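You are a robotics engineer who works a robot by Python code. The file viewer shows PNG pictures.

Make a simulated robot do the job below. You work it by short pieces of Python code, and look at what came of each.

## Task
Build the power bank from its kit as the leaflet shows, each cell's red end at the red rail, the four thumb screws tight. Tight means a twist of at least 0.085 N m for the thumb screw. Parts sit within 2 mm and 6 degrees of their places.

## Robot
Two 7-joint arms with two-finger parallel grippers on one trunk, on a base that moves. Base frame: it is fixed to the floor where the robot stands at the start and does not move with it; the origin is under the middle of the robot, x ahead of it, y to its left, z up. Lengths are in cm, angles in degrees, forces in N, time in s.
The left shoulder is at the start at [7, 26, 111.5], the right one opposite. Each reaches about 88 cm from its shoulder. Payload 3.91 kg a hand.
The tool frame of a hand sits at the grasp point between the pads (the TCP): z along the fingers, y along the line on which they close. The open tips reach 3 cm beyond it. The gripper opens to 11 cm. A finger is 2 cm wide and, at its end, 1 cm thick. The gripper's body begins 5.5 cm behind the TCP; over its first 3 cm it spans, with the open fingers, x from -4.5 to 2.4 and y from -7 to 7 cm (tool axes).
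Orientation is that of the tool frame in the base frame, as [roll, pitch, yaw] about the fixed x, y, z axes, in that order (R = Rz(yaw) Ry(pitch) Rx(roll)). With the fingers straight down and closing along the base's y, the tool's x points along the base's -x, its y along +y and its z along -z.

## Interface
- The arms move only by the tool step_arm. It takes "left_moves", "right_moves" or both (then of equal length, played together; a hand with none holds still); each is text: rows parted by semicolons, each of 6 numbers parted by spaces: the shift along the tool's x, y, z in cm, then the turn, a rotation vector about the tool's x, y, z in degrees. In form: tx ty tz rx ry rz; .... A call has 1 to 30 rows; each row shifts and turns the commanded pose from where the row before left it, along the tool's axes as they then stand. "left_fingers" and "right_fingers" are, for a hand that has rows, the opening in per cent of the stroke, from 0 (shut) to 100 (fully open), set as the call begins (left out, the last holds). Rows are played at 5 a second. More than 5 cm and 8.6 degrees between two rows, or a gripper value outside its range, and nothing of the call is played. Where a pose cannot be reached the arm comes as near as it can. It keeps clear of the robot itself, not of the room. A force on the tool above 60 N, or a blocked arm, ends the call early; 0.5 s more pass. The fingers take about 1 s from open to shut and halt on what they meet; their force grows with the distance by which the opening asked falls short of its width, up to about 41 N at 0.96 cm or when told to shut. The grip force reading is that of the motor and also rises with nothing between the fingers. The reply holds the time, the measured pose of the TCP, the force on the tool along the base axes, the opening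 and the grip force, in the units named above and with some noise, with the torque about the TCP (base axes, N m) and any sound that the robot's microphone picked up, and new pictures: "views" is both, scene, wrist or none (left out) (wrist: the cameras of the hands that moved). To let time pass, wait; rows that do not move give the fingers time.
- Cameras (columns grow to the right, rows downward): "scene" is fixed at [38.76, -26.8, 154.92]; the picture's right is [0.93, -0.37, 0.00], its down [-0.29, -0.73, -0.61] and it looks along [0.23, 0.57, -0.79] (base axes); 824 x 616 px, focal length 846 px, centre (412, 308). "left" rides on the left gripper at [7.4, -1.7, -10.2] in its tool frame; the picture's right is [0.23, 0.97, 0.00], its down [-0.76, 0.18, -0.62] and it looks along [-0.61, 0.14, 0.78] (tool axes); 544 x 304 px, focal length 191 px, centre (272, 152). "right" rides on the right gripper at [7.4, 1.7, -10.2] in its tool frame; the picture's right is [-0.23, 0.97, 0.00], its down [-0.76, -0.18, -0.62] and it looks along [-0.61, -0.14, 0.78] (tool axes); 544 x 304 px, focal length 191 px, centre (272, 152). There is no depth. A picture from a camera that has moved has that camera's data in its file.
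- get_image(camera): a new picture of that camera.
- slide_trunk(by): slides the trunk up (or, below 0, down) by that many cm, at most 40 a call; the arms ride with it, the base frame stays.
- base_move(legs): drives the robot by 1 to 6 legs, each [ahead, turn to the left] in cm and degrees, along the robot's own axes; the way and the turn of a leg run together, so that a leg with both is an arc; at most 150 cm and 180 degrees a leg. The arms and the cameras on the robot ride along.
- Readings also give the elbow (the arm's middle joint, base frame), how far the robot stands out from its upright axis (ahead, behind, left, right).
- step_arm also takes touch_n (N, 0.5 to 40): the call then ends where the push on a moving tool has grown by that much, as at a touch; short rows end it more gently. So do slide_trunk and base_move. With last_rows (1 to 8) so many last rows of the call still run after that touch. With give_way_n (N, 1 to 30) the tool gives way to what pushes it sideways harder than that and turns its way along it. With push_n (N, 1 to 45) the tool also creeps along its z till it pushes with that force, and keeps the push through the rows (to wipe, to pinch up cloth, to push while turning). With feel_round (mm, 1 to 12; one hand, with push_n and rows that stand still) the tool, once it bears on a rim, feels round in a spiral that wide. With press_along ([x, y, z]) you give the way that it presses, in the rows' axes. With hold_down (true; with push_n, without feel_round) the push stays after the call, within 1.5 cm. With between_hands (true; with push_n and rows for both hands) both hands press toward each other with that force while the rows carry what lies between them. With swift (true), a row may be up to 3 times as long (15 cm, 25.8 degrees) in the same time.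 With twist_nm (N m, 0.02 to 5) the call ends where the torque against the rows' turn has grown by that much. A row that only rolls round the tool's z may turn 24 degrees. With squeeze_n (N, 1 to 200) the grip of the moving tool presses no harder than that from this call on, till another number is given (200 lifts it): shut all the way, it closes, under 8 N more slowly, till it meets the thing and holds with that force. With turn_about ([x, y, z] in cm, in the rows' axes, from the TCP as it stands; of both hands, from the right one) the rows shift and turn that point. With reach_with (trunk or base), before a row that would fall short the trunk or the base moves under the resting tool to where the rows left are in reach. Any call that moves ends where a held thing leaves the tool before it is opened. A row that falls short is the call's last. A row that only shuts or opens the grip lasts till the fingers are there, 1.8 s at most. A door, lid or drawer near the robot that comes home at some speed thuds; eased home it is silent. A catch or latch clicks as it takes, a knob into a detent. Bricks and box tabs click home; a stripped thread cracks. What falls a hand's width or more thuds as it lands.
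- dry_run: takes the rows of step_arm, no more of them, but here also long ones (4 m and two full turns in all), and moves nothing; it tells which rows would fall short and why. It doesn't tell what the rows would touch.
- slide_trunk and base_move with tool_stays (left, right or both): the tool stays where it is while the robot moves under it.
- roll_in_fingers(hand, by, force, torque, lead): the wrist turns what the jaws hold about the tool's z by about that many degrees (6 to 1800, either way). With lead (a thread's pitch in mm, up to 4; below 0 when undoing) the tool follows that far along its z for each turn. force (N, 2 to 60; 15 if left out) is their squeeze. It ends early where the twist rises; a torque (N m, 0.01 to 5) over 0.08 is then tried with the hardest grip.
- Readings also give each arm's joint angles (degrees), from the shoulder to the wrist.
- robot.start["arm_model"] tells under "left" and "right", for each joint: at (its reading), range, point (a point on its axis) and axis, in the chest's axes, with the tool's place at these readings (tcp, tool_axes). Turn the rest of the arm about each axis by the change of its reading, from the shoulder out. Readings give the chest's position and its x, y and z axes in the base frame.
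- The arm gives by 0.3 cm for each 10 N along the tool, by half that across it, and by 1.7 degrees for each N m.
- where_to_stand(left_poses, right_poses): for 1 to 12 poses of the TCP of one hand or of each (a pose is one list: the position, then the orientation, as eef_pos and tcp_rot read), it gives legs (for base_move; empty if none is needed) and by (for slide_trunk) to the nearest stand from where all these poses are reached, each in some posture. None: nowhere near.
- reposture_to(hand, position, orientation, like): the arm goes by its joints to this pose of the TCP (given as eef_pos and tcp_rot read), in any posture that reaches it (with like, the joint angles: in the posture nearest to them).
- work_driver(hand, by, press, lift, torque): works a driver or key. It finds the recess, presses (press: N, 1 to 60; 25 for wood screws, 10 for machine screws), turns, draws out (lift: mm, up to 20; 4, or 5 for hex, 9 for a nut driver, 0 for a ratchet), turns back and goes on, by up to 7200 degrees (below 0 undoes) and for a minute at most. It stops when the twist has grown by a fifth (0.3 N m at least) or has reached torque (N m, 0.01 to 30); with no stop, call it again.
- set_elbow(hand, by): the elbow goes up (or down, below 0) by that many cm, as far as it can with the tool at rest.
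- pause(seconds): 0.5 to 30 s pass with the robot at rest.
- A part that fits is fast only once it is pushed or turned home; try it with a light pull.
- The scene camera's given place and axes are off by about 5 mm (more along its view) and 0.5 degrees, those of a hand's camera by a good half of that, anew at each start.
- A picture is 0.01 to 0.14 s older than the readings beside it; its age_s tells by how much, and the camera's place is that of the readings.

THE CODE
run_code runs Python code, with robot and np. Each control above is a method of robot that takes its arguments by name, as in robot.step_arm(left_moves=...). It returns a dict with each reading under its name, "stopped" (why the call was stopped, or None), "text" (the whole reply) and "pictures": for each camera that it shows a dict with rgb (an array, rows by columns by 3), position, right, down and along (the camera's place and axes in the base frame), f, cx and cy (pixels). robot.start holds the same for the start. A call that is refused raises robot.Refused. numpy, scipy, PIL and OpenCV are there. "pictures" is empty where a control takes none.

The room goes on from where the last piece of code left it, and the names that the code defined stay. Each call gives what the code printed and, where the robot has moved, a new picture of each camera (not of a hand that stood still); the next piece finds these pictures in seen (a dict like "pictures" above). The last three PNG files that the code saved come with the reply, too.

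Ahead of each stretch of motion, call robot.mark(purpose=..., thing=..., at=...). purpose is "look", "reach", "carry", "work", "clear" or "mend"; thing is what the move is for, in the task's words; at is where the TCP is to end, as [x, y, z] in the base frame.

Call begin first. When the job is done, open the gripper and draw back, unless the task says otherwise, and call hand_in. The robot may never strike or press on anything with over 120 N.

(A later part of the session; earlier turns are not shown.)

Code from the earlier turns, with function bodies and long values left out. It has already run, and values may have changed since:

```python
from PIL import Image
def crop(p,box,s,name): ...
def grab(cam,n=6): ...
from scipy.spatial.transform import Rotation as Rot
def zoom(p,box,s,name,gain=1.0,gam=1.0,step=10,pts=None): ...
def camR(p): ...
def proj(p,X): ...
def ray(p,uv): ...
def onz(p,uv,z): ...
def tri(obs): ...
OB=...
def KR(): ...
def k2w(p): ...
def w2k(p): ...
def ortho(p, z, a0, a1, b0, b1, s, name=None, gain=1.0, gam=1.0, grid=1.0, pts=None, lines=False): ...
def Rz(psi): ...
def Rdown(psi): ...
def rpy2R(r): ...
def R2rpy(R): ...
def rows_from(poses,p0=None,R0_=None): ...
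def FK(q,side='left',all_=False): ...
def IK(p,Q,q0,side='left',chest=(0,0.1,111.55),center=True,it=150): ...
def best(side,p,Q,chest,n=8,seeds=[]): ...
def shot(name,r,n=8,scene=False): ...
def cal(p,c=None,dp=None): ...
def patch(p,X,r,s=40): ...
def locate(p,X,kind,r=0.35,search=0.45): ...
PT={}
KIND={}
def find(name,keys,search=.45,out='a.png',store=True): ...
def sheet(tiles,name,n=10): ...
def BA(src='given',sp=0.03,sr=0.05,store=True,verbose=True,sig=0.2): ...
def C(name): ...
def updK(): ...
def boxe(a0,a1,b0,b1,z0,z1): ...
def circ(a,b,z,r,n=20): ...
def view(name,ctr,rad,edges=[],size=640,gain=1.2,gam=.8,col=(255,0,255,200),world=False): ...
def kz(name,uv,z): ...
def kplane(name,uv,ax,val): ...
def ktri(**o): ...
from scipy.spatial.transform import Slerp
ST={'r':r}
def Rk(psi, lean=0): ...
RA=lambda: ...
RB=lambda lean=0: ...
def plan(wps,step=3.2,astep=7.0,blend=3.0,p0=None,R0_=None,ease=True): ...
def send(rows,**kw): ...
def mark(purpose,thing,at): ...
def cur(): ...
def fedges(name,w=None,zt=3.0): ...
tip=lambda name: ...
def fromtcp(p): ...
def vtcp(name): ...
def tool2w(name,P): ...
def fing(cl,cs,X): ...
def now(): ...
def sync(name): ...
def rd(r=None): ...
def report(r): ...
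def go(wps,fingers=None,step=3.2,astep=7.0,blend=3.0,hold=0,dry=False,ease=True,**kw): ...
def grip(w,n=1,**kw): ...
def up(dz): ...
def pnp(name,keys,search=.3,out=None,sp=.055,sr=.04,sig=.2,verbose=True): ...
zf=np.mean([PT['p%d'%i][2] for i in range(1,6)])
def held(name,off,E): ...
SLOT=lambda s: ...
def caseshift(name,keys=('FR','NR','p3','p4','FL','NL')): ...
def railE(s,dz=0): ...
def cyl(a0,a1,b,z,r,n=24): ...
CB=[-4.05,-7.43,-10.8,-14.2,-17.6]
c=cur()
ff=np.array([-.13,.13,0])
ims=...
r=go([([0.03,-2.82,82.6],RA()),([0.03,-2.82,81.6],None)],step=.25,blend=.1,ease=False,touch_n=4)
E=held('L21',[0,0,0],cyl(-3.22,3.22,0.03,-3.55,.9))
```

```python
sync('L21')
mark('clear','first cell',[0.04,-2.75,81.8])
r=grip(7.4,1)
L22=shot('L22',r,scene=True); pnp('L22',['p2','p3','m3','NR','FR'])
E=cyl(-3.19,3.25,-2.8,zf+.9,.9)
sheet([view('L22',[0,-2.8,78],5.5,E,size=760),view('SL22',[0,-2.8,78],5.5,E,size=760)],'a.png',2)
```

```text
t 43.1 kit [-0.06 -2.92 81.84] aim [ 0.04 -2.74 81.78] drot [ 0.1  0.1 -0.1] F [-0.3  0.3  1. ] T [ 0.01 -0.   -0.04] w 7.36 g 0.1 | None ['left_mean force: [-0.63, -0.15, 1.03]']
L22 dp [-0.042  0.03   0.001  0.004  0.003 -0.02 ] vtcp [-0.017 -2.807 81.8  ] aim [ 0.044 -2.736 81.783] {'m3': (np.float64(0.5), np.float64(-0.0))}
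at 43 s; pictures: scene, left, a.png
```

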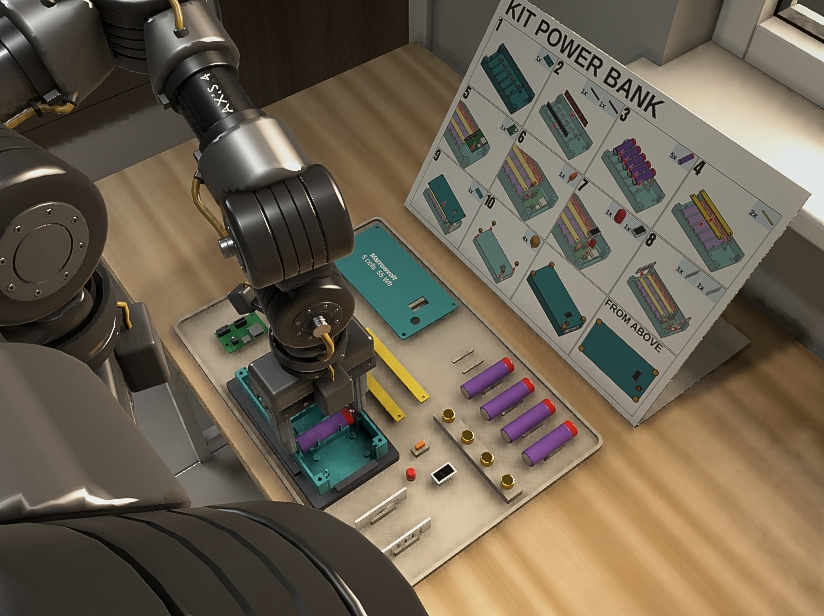

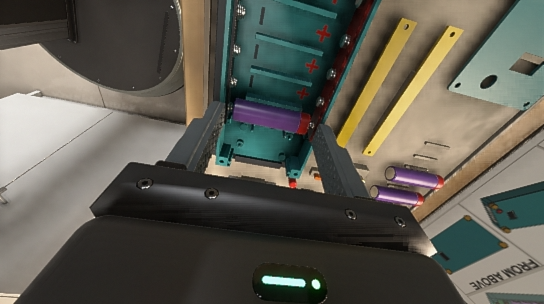

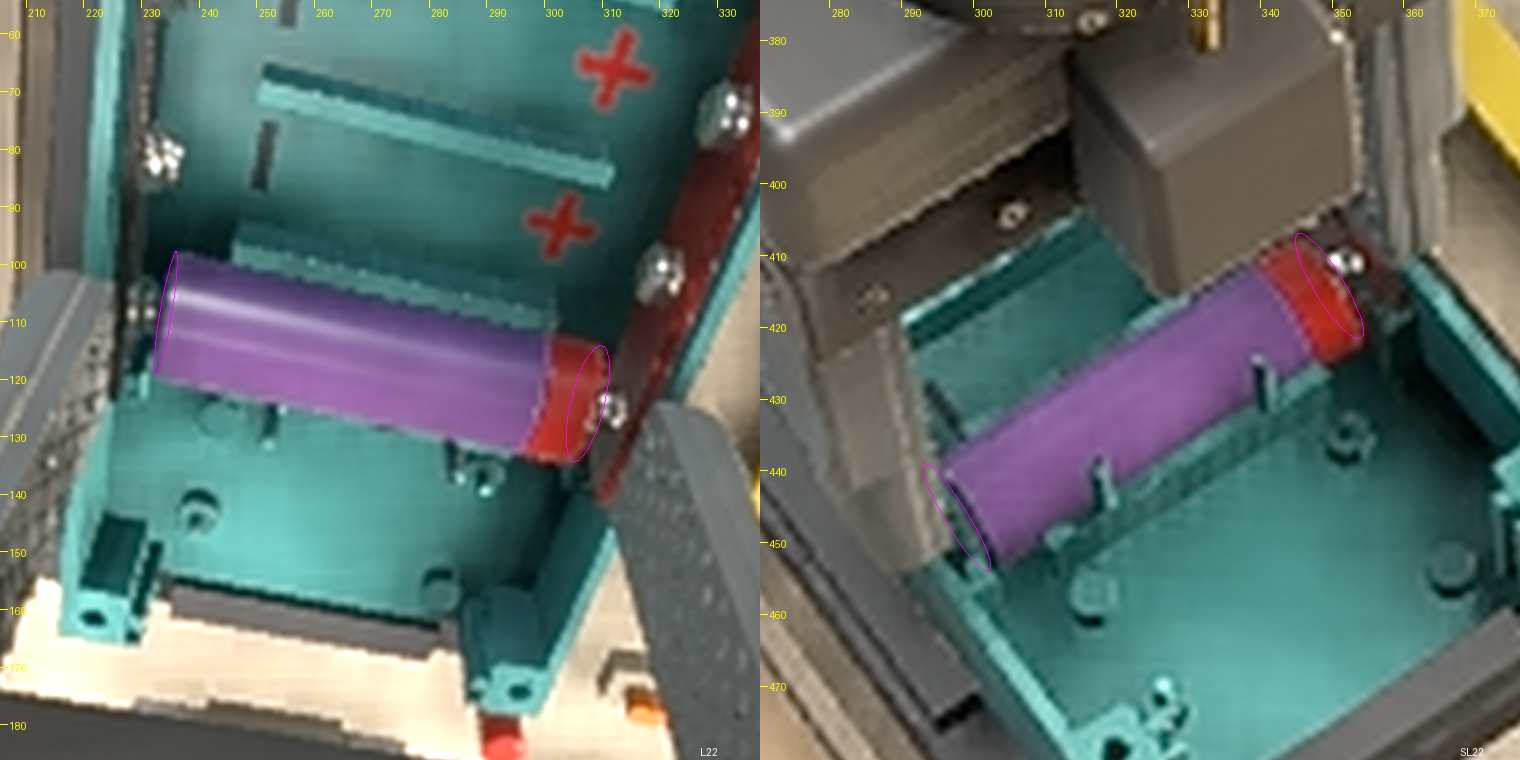

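```python
NS={'i':23}
def snap(r=None,n=6,scene=False):
    name='L%d'%NS['i']; NS['i']+=1; shot(name,ST['r'] if r is None else r,n,scene); return name
def loc(name,keys,**kw):
    t=pnp(name,keys,**kw)
    for k in keys: OB.get(k,{}).pop(name,None)
    return w2k(vtcp(name)[0])
BAY=[6.095,3.87,1.65,-.575,-2.80]
def cell_pick(i,ff,label):
    c=cur(); T=np.array([18.5,CB[i],79.72])
    mark('reach',label,T)
    go([([c[0],c[1],84],None),(T+ff+[0,0,3.6],None),(T+ff,RA())],fingers=7.4,blend=2.2,hold=1)
    n=snap(scene=True); v=w2k(vtcp(n)[0]); print('at cell',v,'err',v-T); sync(n)
    if abs(v[2]-T[2])>.13 or np.abs(v-T)[:2].max()>.25:
        go([(T,None)]); v=T
    r=grip(0); assert 6.25<r['left_width']<6.5
    n2=snap(); E=[tuple(k2w(e)) for e in cyl(15.31,21.73,CB[i],76.17,.9)]
    return CB[i]-v[1],[view(n2,tool2w(n2,[0,0,3]),4.5,E,world=True,size=500),view('S'+n,tool2w(n,[0,0,3]),5,fedges(n)+E,world=True,size=500)]
def cell_place(j,db,ff,keys,label):
    T=np.array([0.03,BAY[j]-db,81.8]); mark('carry',label,T); c=cur()
    go([([c[0],c[1],84.8],None),(T+ff+[0,0,3],None),(T+ff+[0,0,1.2],None)],blend=2.5,step=3.0,hold=1)
    n=snap(); v=loc(n,keys); sync(n); print('hover err',v-T-[0,0,1.2])
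    assert np.abs(v-T-[0,0,1.2]).max()<.45
    r=go([(T+[0,0,.8],RA()),(T+[0,0,-.2],None)],step=.3,blend=.1,ease=False,touch_n=4)
    n=snap(); v=loc(n,keys); sync(n)
    t=[view(n,[0,BAY[j],78],4.8,held(n,[0,0,0],cyl(-3.22,3.22,db,-3.55,.9)),size=500)]
    if v[2]>81.95: print('STOPPED HIGH'); return t,False
    mark('clear',label,T); grip(7.4,1)
    n=snap(scene=True); loc(n,keys); sync(n); E=cyl(-3.19,3.25,BAY[j],zf+.9,.9)
    return t+[view(n,[0,BAY[j],78],4.8,E,size=500),view('S'+n,[0,BAY[j],78],5,E,size=500)],True
sync('L22')
db,t1=cell_pick(1,np.array([.16,-.13,-.05]),'second cell')
t2,ok=cell_place(3,db,np.array([-.16,.12,.08]),['p1','p2','m1','m2','NR','FR'],'second cell')
sheet(t1+t2,'a.png',3)
```

```text
t 45.7 kit [18.82 -7.67 79.55] aim [18.66 -7.56 79.67] drot [ 0.1  0.1 -0.1] F [-0.2 -0.1  0.3] T [-0.01 -0.03  0.  ] w 7.37 g 0.0 | None []
at cell [18.811 -7.627 79.513] err [ 0.311 -0.197 -0.207]
t 46.6 kit [18.44 -7.46 79.91] aim [18.5  -7.43 79.72] drot [ 0.1  0.1 -0.1] F [-0.6 -0.9 -0.2] T [-0.   -0.02 -0.01] w 7.37 g 0.0 | None []
t 47.5 kit [18.39 -7.43 79.89] aim [18.5  -7.43 79.72] drot [ 0.1  0.1 -0.1] F [-0.7 -0.4  0. ] T [-0.01  0.01 -0.02] w 6.36 g 22.5 | None ['left_mean force: [0.15, -0.05, 0.29]']
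t 50.4 kit [-0.19 -0.43 83.35] aim [-0.13 -0.45 83.08] drot [ 0.1  0.1 -0.1] F [ 0.8 -0.2 -0.4] T [-0.02 -0.04  0.02] w 6.36 g 23.3 | None []
L25 dp [-0.004  0.062  0.001  0.007 -0.005 -0.033] vtcp [-0.186 -0.389 83.342] aim [-0.13  -0.455 83.08 ] {'m1': (np.float64(0.4), np.float64(-0.2))}
hover err [-0.216  0.186  0.342]
t 52.3 kit [-0.06 -0.71 81.89] aim [ 0.03 -0.58 81.6 ] drot [ 0.1 -0.  -0.1] F [-0.4  0.5  0.5] T [0.01 0.01 0.05] w 6.36 g 23.0 | stopped in row 6 (left hand): the force on the tool changed by as much as was asked; the commanded pose now lies on the row's line, as far along as the tool got ["stopped in row 6 (left hand): the force on the tool changed by as much as was asked; the commanded pose now lies on the row's line, as far along as the tool got"]
L26 dp [-0.037  0.11  -0.058  0.014  0.003 -0.014] vtcp [-0.025 -0.602 81.773] aim [-0.055 -0.709 81.89 ] {'NR': (np.float64(-0.9), np.float64(-0.1)), 'FR': (np.float64(1.3), np.float64(0.1))}
t 52.8 kit [-0.04 -0.7  81.89] aim [-0.02 -0.6  81.77] drot [ 0.1 -0.  -0.1] F [-0.4 -0.5  0.3] T [ 0.   -0.02 -0.02] w 7.35 g 0.1 | None ['left_mean force: [-0.46, -0.01, 0.82]']
L27 dp [-0.031  0.114 -0.056  0.015  0.002 -0.015] vtcp [-0.01  -0.593 81.776] aim [-0.025 -0.602 81.773] {'NR': (np.float64(-1.2), np.float64(-0.1)), 'FR': (np.float64(0.6), np.float64(0.0))}
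at 53 s; pictures: scene, left, a.png
```

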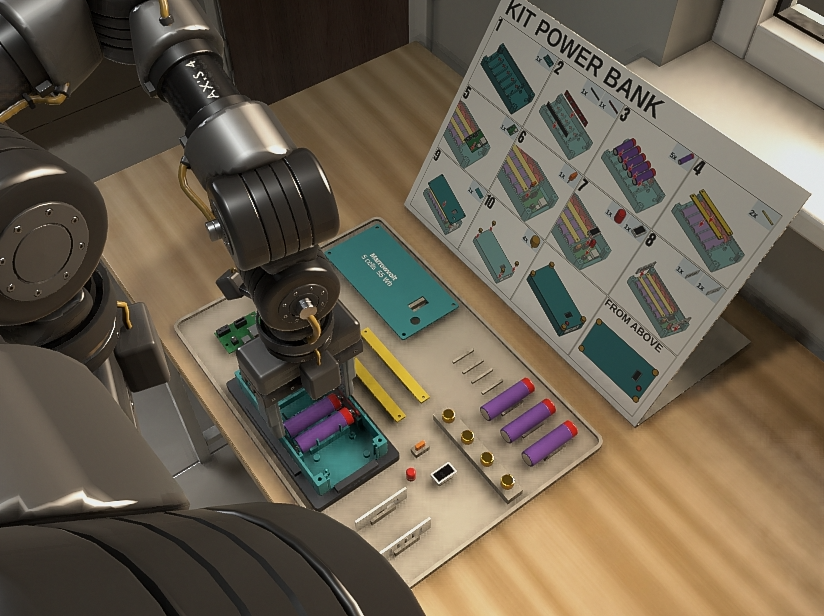

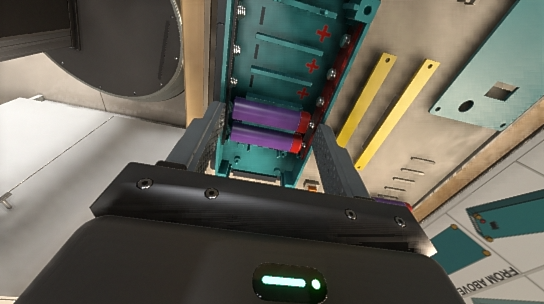

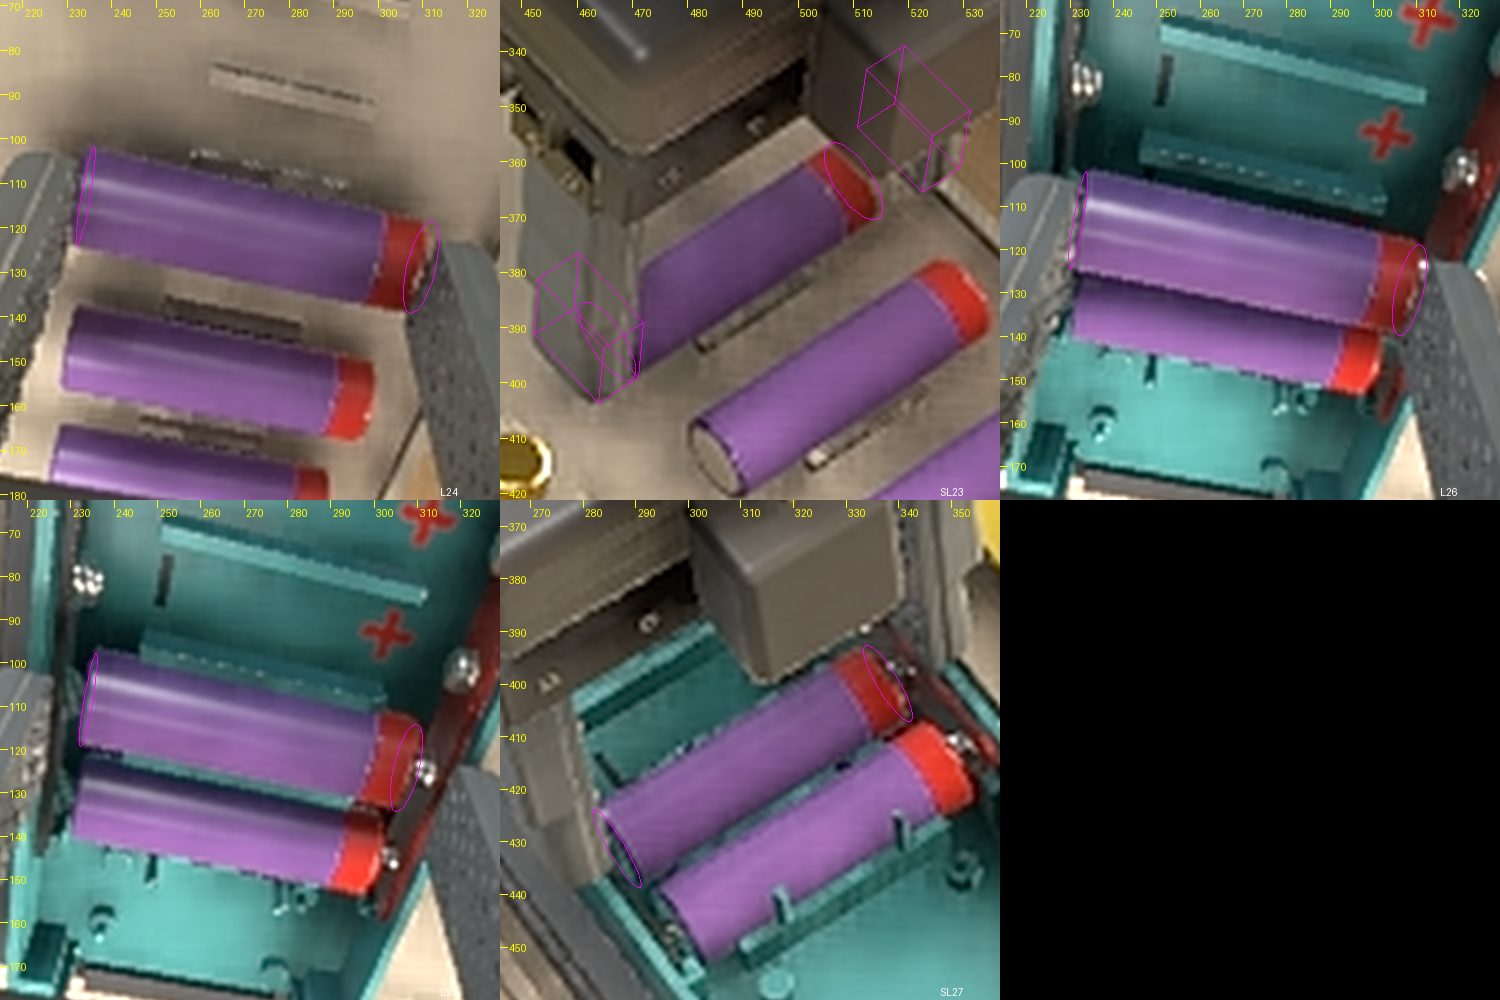

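```python
import inspect
def plan(wps,step=3.2,astep=7.0,blend=3.0,p0=None,R0_=None,ease=True):
    p,R=now() if p0 is None else (p0,R0_)
    Ps=[p];Rs=[R]
    for w in wps:
        Ps.append(np.array(w[0],float)); Rs.append(Rs[-1] if len(w)<2 or w[1] is None else w[1])
    n=len(Ps)-1; sl=Slerp(np.arange(n+1),Rot.from_matrix(np.array(Rs))); Ps=np.array(Ps)
    L=np.linalg.norm(np.diff(Ps,axis=0),axis=1)+1e-9
    def lin(u): i=min(int(u),n-1); return Ps[i]+(u-i)*(Ps[i+1]-Ps[i])
    U=np.linspace(0,n,200*n+1); pts=np.array([lin(u) for u in U])
    for i in range(1,n):
        d=min(blend,.5*L[i-1],.5*L[i]); u0=i-d/L[i-1];u1=i+d/L[i]
        for j in np.where((U>u0)&(U<u1))[0]:
            t=.5*(U[j]-u0)/(i-u0) if U[j]<i else .5+.5*(U[j]-i)/(u1-i)
            pts[j]=(1-t)**2*lin(u0)+2*t*(1-t)*Ps[i]+t*t*lin(u1)
    RR=sl(U); da=np.degrees((RR[:-1].inv()*RR[1:]).magnitude())
    s=np.r_[0,np.cumsum(np.maximum(np.linalg.norm(np.diff(pts,axis=0),axis=1)/step,da/astep)+1e-9)]
    if ease and s[-1]>3:
        head=[.25,.5,.8];tail=[.75,.5,.3,.15,.05]; w=np.array(head+[1]*max(0,int(np.ceil(s[-1]-sum(head)-sum(tail))))+tail)
    elif ease and s[-1]>.5:
        w=np.array([.4]+[1]*max(0,int(np.ceil(s[-1]-1.3)))+[.65,.25])
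    else: w=np.ones(max(1,int(np.ceil(s[-1]))))
    ss=np.cumsum(w)/w.sum()*s[-1]; uu=np.clip(np.interp(ss,s,U),0,n)
    return [(np.array([np.interp(u,U,pts[:,k]) for k in range(3)]),sl(u).as_matrix()) for u in uu],p,R
def cell_pick(i,ff,label):
    c=cur(); T=np.array([18.5,CB[i],79.74])
    mark('reach',label,T)
    go([([c[0],c[1],84],None),(T+ff+[0,0,3.6],None),(T+ff,RA())],fingers=7.4,blend=2.2,step=3.6)
    n=snap(scene=True); v=w2k(vtcp(n)[0]); print('at cell',v,'err',v-T)
    if abs(v[2]-T[2])>.17 or np.abs(v-T)[:2].max()>.3:
        go([(cur()+.7*(T-v),None)]); v=T
    r=grip(0); assert 6.25<r['left_width']<6.5
    n2=snap(); E=[tuple(k2w(e)) for e in cyl(15.31,21.73,CB[i],76.17,.9)]
    v=.5*(v+w2k(vtcp(n2)[0])); print('mean',v)
    return CB[i]-v[1],[view(n2,tool2w(n2,[0,0,3]),4.5,E,world=True,size=500),view('S'+n,tool2w(n,[0,0,3]),5,fedges(n)+E,world=True,size=500)]
def cell_place(j,db,ff,keys,label):
    T=np.array([0.02,BAY[j]-db,81.8]); mark('carry',label,T); c=cur()
    go([([c[0],c[1],84.8],None),(T+ff+[0,0,3],None),(T+ff+[0,0,1.2],None)],blend=2.5,step=3.6)
    n=snap(); v=loc(n,keys); sync(n); print('hover err',v-T-[0,0,1.2])
    assert np.abs(v-T-[0,0,1.2]).max()<.45
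    r=go([(T+[0,0,.8],RA()),(T+[0,0,-.2],None)],step=.3,blend=.1,ease=False,touch_n=4)
    n=snap(); v=loc(n,keys); sync(n)
    t=[view(n,[0,BAY[j],78],4.8,held(n,[0,0,0],cyl(-3.22,3.22,db,-3.55,.9)),size=500)]
    if v[2]>81.95: print('STOPPED HIGH'); return t,False
    mark('clear',label,T); grip(7.4,1)
    n=snap(scene=True); loc(n,keys); sync(n); E=cyl(-3.19,3.25,BAY[j],zf+.9,.9)
    return t+[view(n,[0,BAY[j],78],4.8,E,size=500),view('S'+n,[0,BAY[j],78],5,E,size=500)],True
Z3=np.zeros(3)
db,t1=cell_pick(2,Z3,'third cell')
t2,ok=cell_place(2,db,Z3,['p1','p2','m1','FL','NL'],'third cell')
sheet(t1+t2,'a.png',3)
```

```text
t 55.5 kit [ 18.57 -10.92  79.71] aim [ 18.5  -10.8   79.74] drot [ 0.1  0.1 -0.1] F [-0.4 -0.3  0. ] T [-0.04 -0.01  0.01] w 7.36 g 0.1 | None []
at cell [ 18.536 -10.881  79.702] err [ 0.036 -0.081 -0.038]
t 56.5 kit [ 18.62 -10.9   79.68] aim [ 18.5  -10.8   79.74] drot [ 0.1  0.1 -0.1] F [-0.2 -0.3  0.9] T [ 0.    0.02 -0.01] w 6.38 g 22.1 | None ['left_mean force: [-0.45, -0.01, 0.19]']
mean [ 18.557 -10.872  79.687]
t 59.4 kit [-0.09  1.64 83.24] aim [ 0.02  1.58 83.  ] drot [ 0.1  0.1 -0.1] F [-1.1 -0.2 -0.2] T [0.02 0.03 0.02] w 6.38 g 23.0 | None []
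L30 dp [ 0.03   0.058 -0.028  0.005 -0.007 -0.002] vtcp [ 0.026  1.689 83.174] aim [ 0.02   1.578 83.   ] {'m1': (np.float64(0.5), np.float64(0.1))}
hover err [0.006 0.111 0.174]
t 61.4 kit [-0.02  1.5  81.74] aim [ 0.02  1.58 81.6 ] drot [ 0.1 -0.  -0.1] F [-0.6 -1.1  0. ] T [-0.02 -0.01 -0.04] w 6.38 g 22.3 | stopped in row 6 (left hand): the force on the tool changed by as much as was asked; the commanded pose now lies on the row's line, as far along as the tool got ["stopped in row 6 (left hand): the force on the tool changed by as much as was asked; the commanded pose now lies on the row's line, as far along as the tool got"]
L31 dp [-0.025  0.044  0.034  0.001 -0.002  0.001] vtcp [-0.025  1.538 81.774] aim [-0.016  1.5   81.74 ] {'m1': (np.float64(0.5), np.float64(0.1))}
t 62.0 kit [-0.01  1.51 81.74] aim [-0.02  1.54 81.77] drot [ 0.1 -0.  -0.1] F [0.1 0.1 0. ] T [-0.   -0.01 -0.02] w 7.35 g 0.0 | None ['left_mean force: [-0.64, -0.27, 0.68]']
L32 dp [-0.024  0.04   0.04  -0.003 -0.004 -0.005] vtcp [-0.022  1.541 81.782] aim [-0.025  1.538 81.774] {'m1': (np.float64(0.5), np.float64(0.0))}
at 62 s; pictures: scene, left, a.png
```

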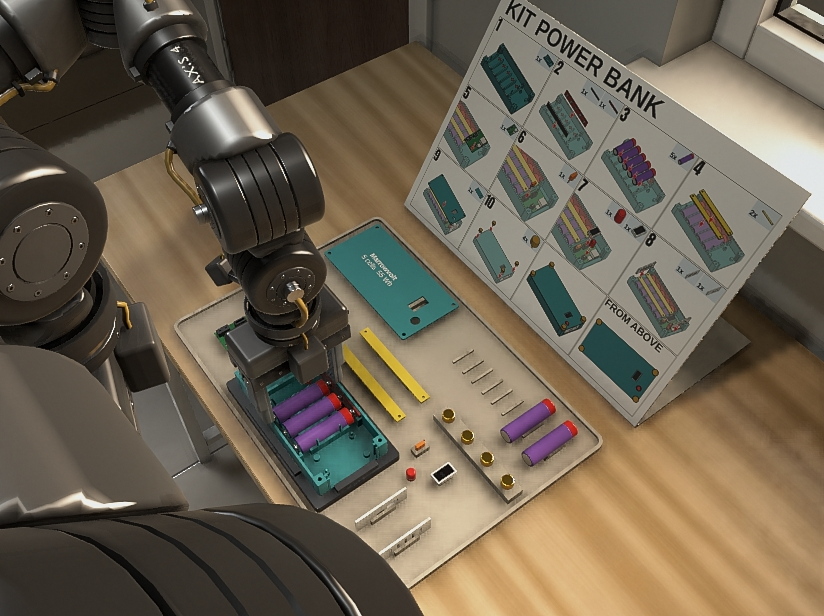

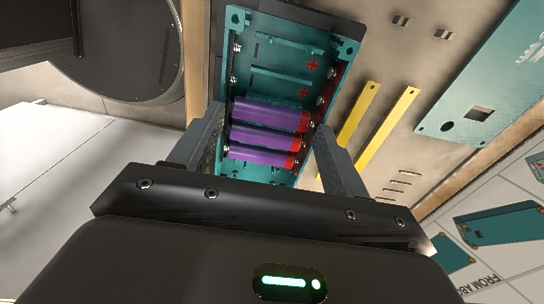

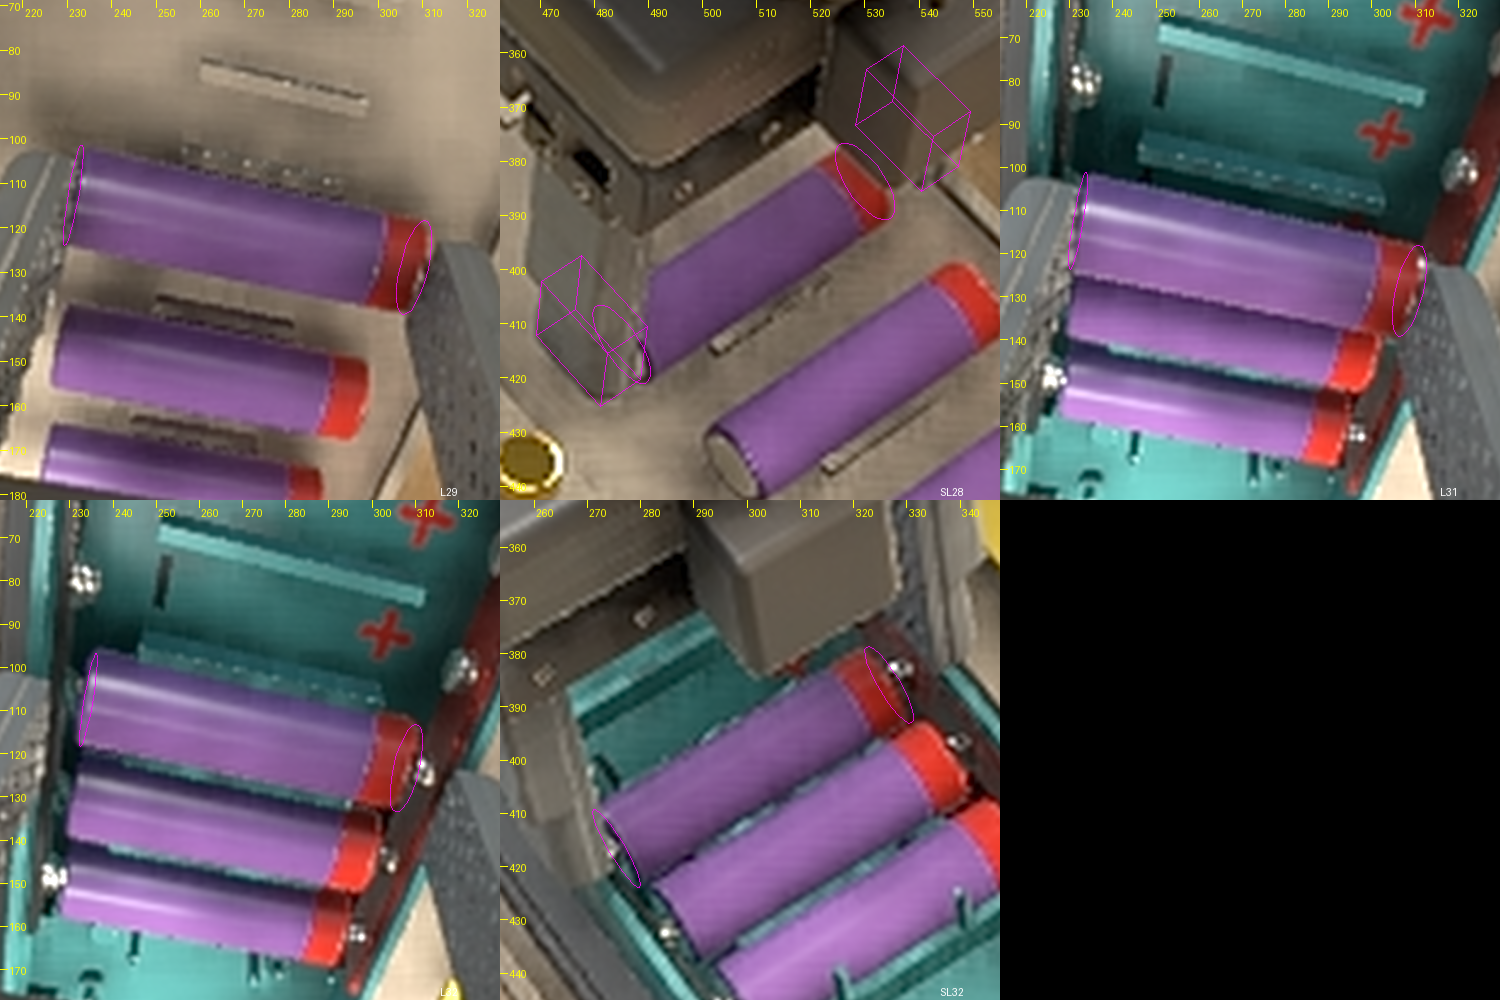

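```python
db,t1=cell_pick(3,Z3,'fourth cell')
t2,ok=cell_place(1,db,np.array([0,-.05,-.1]),['p1','m1','FL','NL'],'fourth cell')
sheet(t1+t2,'a.png',3); print(ST['r']['right_eef_pos'],ST['r']['right_elbow'],ST['r']['chest position'])
```

```text
t 65.0 kit [ 18.54 -14.37  79.6 ] aim [ 18.5  -14.2   79.74] drot [ 0.1  0.1 -0.1] F [ 1.5  0.1 -0.3] T [-0.03  0.03  0.02] w 7.36 g 0.0 | None []
at cell [ 18.525 -14.341  79.556] err [ 0.025 -0.141 -0.184]
t 65.8 kit [ 18.45 -14.19  79.74] aim [ 18.48 -14.1   79.87] drot [ 0.1 -0.  -0.1] F [ 0.4 -0.2  0.4] T [ 0.03 -0.02  0.01] w 7.36 g 0.0 | None []
t 66.7 kit [ 18.45 -14.2   79.73] aim [ 18.48 -14.1   79.87] drot [ 0.1 -0.  -0.1] F [0.2 0.1 1.2] T [ 0.02 -0.03  0.04] w 6.42 g 23.2 | None ['left_mean force: [-0.09, -0.12, 0.01]']
mean [ 18.48  -14.224  79.732]
t 70.0 kit [ 0.    3.79 83.  ] aim [ 0.02  3.8  82.9 ] drot [ 0.1  0.1 -0.1] F [-0.8 -0.7 -0.7] T [ 0.01 -0.05  0.05] w 6.41 g 22.0 | None []
L35 dp [-0.061 -0.027 -0.019 -0.001  0.005 -0.01 ] vtcp [ 0.001  3.754 82.934] aim [ 0.02   3.796 82.9  ] {'m1': (np.float64(2.2), np.float64(-5.6))}
hover err [-0.019 -0.092 -0.066]
t 71.7 kit [ 0.06  3.8  81.77] aim [ 0.02  3.85 81.6 ] drot [ 0.1 -0.  -0.1] F [-0.1  1.3  0.7] T [0.   0.01 0.01] w 6.41 g 22.8 | stopped in row 5 (left hand): the force on the tool changed by as much as was asked; the commanded pose now lies on the row's line, as far along as the tool got ["stopped in row 5 (left hand): the force on the tool changed by as much as was asked; the commanded pose now lies on the row's line, as far along as the tool got"]
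L36 dp [-0.034  0.051  0.039  0.008 -0.003 -0.01 ] vtcp [ 0.046  3.824 81.749] aim [ 0.058  3.804 81.77 ] {'m1': (np.float64(1.9), np.float64(-6.2))}
t 72.5 kit [ 0.09  3.82 81.78] aim [ 0.05  3.82 81.75] drot [0.1 0.1 0. ] F [-0.3  0.9  1.4] T [ 0.   -0.07 -0.01] w 7.39 g 0.2 | None ['left_mean force: [-0.08, -0.05, 0.98]']
L37 dp [-0.004  0.048  0.027  0.008 -0.008 -0.013] vtcp [ 0.105  3.827 81.745] aim [ 0.046  3.824 81.749] {'m1': (np.float64(0.7), np.float64(-1.7))}
[31.57, 2.86, 111.11] [34.58, -21.82, 137.2] [0.03, 0.08, 111.21]
at 73 s; pictures: scene, left, a.png
```

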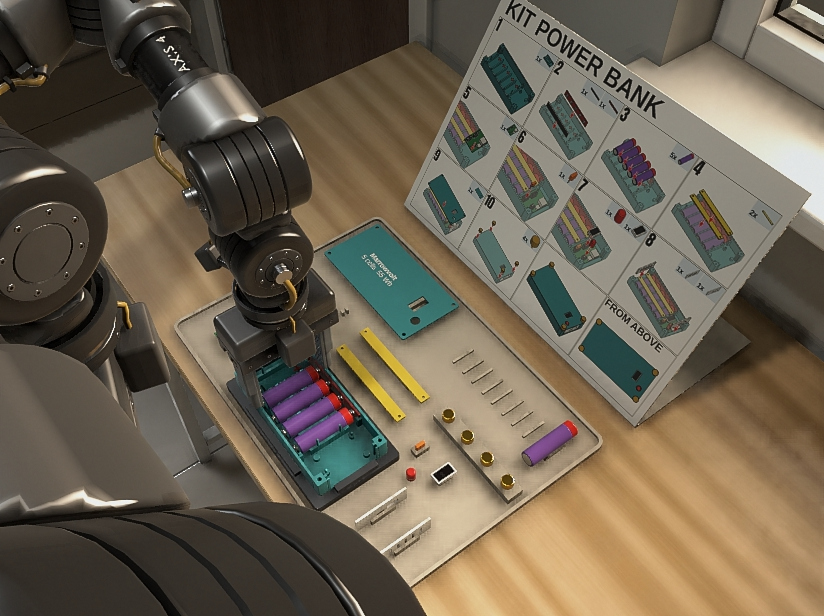

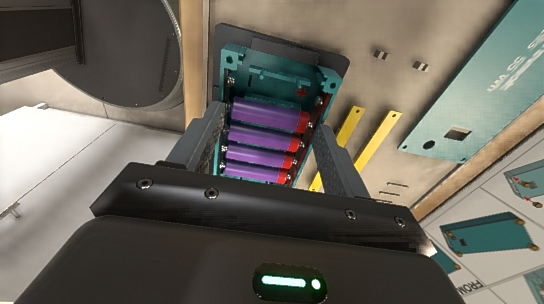

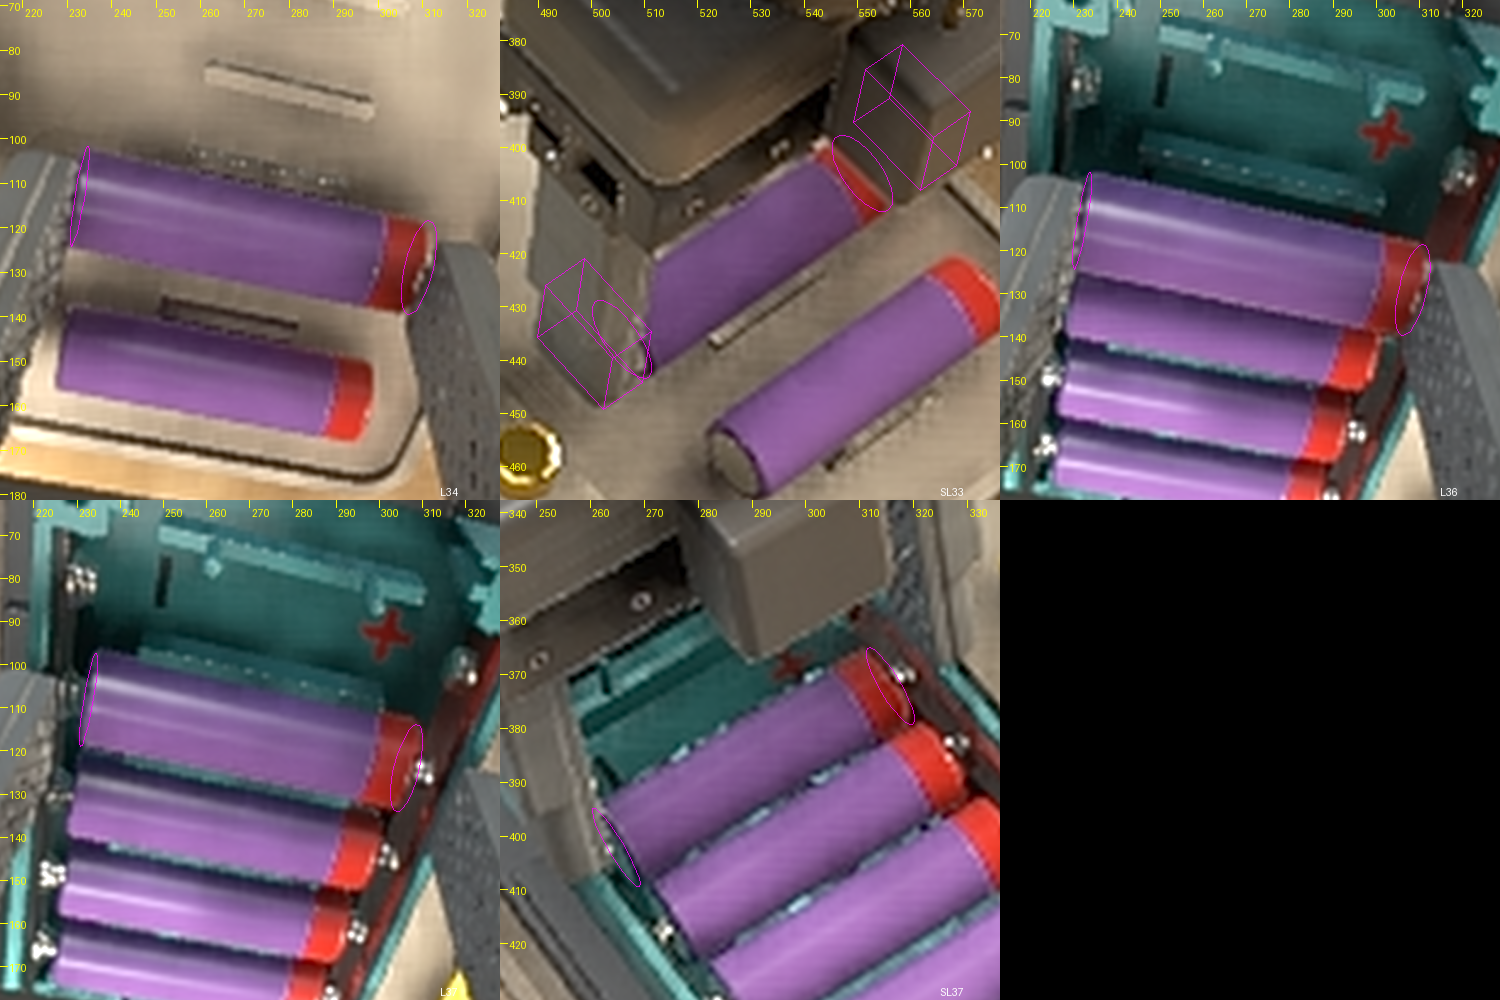

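```python
db,t1=cell_pick(4,np.array([0,.08,.1]),'fifth cell')
t2,ok=cell_place(0,db,np.array([0,0,-.05]),['FL','NL','s1L','s2L'],'fifth cell')
sheet(t1+t2,'a.png',3); print(ST['r']['right_eef_pos'],ST['r']['right_elbow'],ST['r']['chest position'])
```

```text
t 75.7 kit [ 18.34 -17.54  79.83] aim [ 18.5  -17.52  79.84] drot [ 0.1  0.1 -0.1] F [1.  0.5 0.5] T [ 0.    0.   -0.01] w 7.37 g 0.1 | None []
at cell [ 18.357 -17.584  79.806] err [-0.143  0.016  0.066]
t 76.8 kit [ 18.31 -17.49  79.83] aim [ 18.5  -17.52  79.84] drot [ 0.1  0.1 -0.1] F [0.4 1.2 0.3] T [ 0.02  0.   -0.01] w 6.36 g 22.5 | None ['left_mean force: [0.25, -0.03, 0.29]']
mean [ 18.344 -17.56   79.808]
t 80.7 kit [-0.11  6.19 83.05] aim [ 0.02  6.14 82.95] drot [0.1 0.2 0. ] F [-0.1 -0.5 -0.9] T [ 0.   -0.02  0.03] w 6.36 g 21.9 | None []
L40 dp [ 0.076 -0.061  0.049 -0.014 -0.026 -0.021] vtcp [-0.079  6.173 83.027] aim [ 0.02   6.135 82.95 ] {}
hover err [-0.099  0.037  0.027]
t 82.5 kit [ 0.02  6.14 81.81] aim [ 0.02  6.14 81.6 ] drot [ 0.   0.2 -0.1] F [-0.9 -0.3  0.9] T [-0.01 -0.06 -0.01] w 6.36 g 22.2 | stopped in row 5 (left hand): the force on the tool changed by as much as was asked; the commanded pose now lies on the row's line, as far along as the tool got ["stopped in row 5 (left hand): the force on the tool changed by as much as was asked; the commanded pose now lies on the row's line, as far along as the tool got"]
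L41 dp [ 0.047  0.01   0.008 -0.001 -0.022 -0.014] vtcp [ 0.062  6.14  81.813] aim [ 0.016  6.137 81.81 ] {}
t 83.0 kit [ 0.03  6.13 81.82] aim [ 0.06  6.14 81.81] drot [ 0.   0.1 -0.1] F [-0.4  0.6  1. ] T [-0.04 -0.01  0.01] w 7.39 g 0.1 | None ['left_mean force: [-0.34, 0.0, 1.07]']
L42 dp [ 0.051 -0.     0.009 -0.002 -0.012 -0.001] vtcp [ 0.072  6.131 81.825] aim [ 0.062  6.14  81.813] {}
[31.57, 2.86, 111.11] [34.58, -21.82, 137.2] [0.05, -0.02, 111.39]
at 84 s; pictures: scene, left, a.png
```

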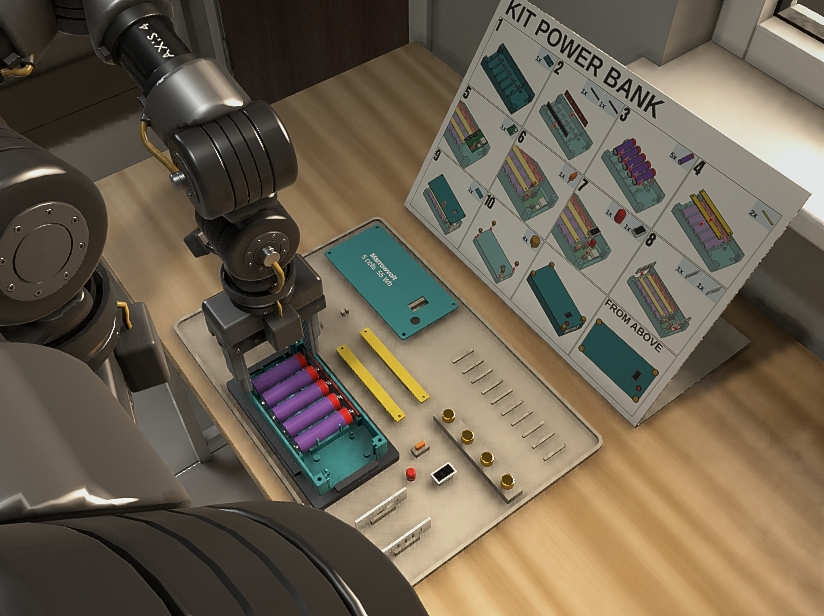

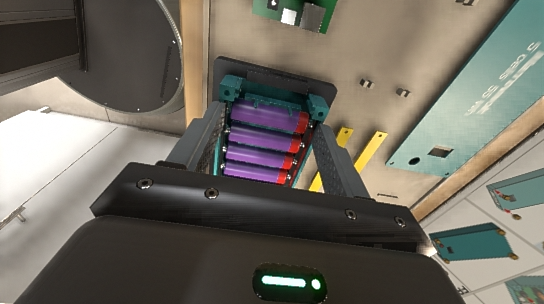

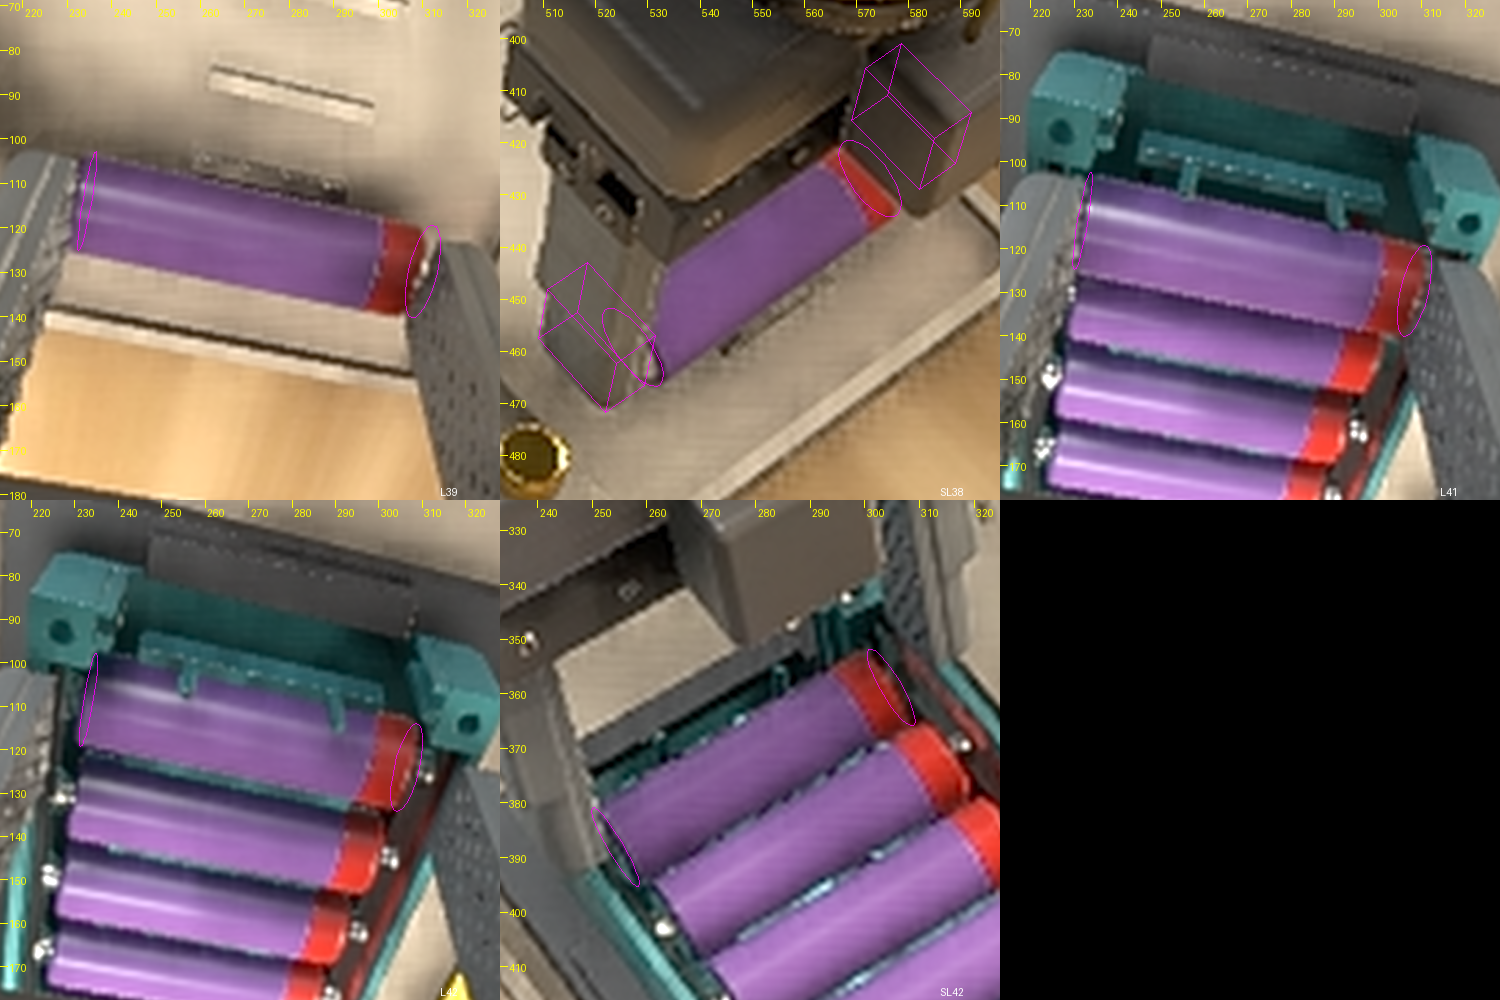

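```python
def pinE(a,b,z0,z1,r): return circ(a,b,z1,r,12)+[([a+r*np.cos(t),b+r*np.sin(t),z0],[a+r*np.cos(t),b+r*np.sin(t),z1]) for t in np.linspace(0,2*np.pi,4,endpoint=False)]
E=sum([pinE(a,b,zf+.85,78.55,.1) for a in(-1.45,1.45) for b in(7.21,-3.91)],[])
t=[]
for a in(-1.45,1.45):
    t+=[view(n,[a,7.21,78.2],.9,E,size=300,gain=1.5,gam=.7) for n in('S0','L5','L17','L42','L37')]
    t+=[view(n,[a,-3.91,78.2],.9,E,size=300,gain=1.5,gam=.7) for n in('S0','SL42','L17','L22','L27')]
sheet(t,'a.png',5)
print([w2k(PT[k]) for k in('s1L','s1R','s2L','s2R')])
E=boxe(7.14,8.39,-5.95,5.98,75.98,76.21)+boxe(10.64,11.89,-5.58,6.34,75.98,76.21)
sheet([view('L18',[7.7,-5.5,76.1],1.5,E,size=500),view('L18',[11.2,-5.2,76.1],1.5,E,size=500),view('L42',[7.7,5.5,76.1],1.5,E,size=500),view('L20',[7.7,5.5,76.1],1.5,E,size=500),view('L20',[7.7,-3.5,76.1],3,E,size=500),view('S0',[7.7,-4.5,76.1],2,E,size=500)],'b.png',3)
```

```text
[array([ 7.769,  5.566, 76.208]), array([ 7.758, -5.532, 76.205]), array([11.264,  5.922, 76.207]), array([11.266, -5.163, 76.21 ])]
at 84 s; pictures: a.png, b.png
```

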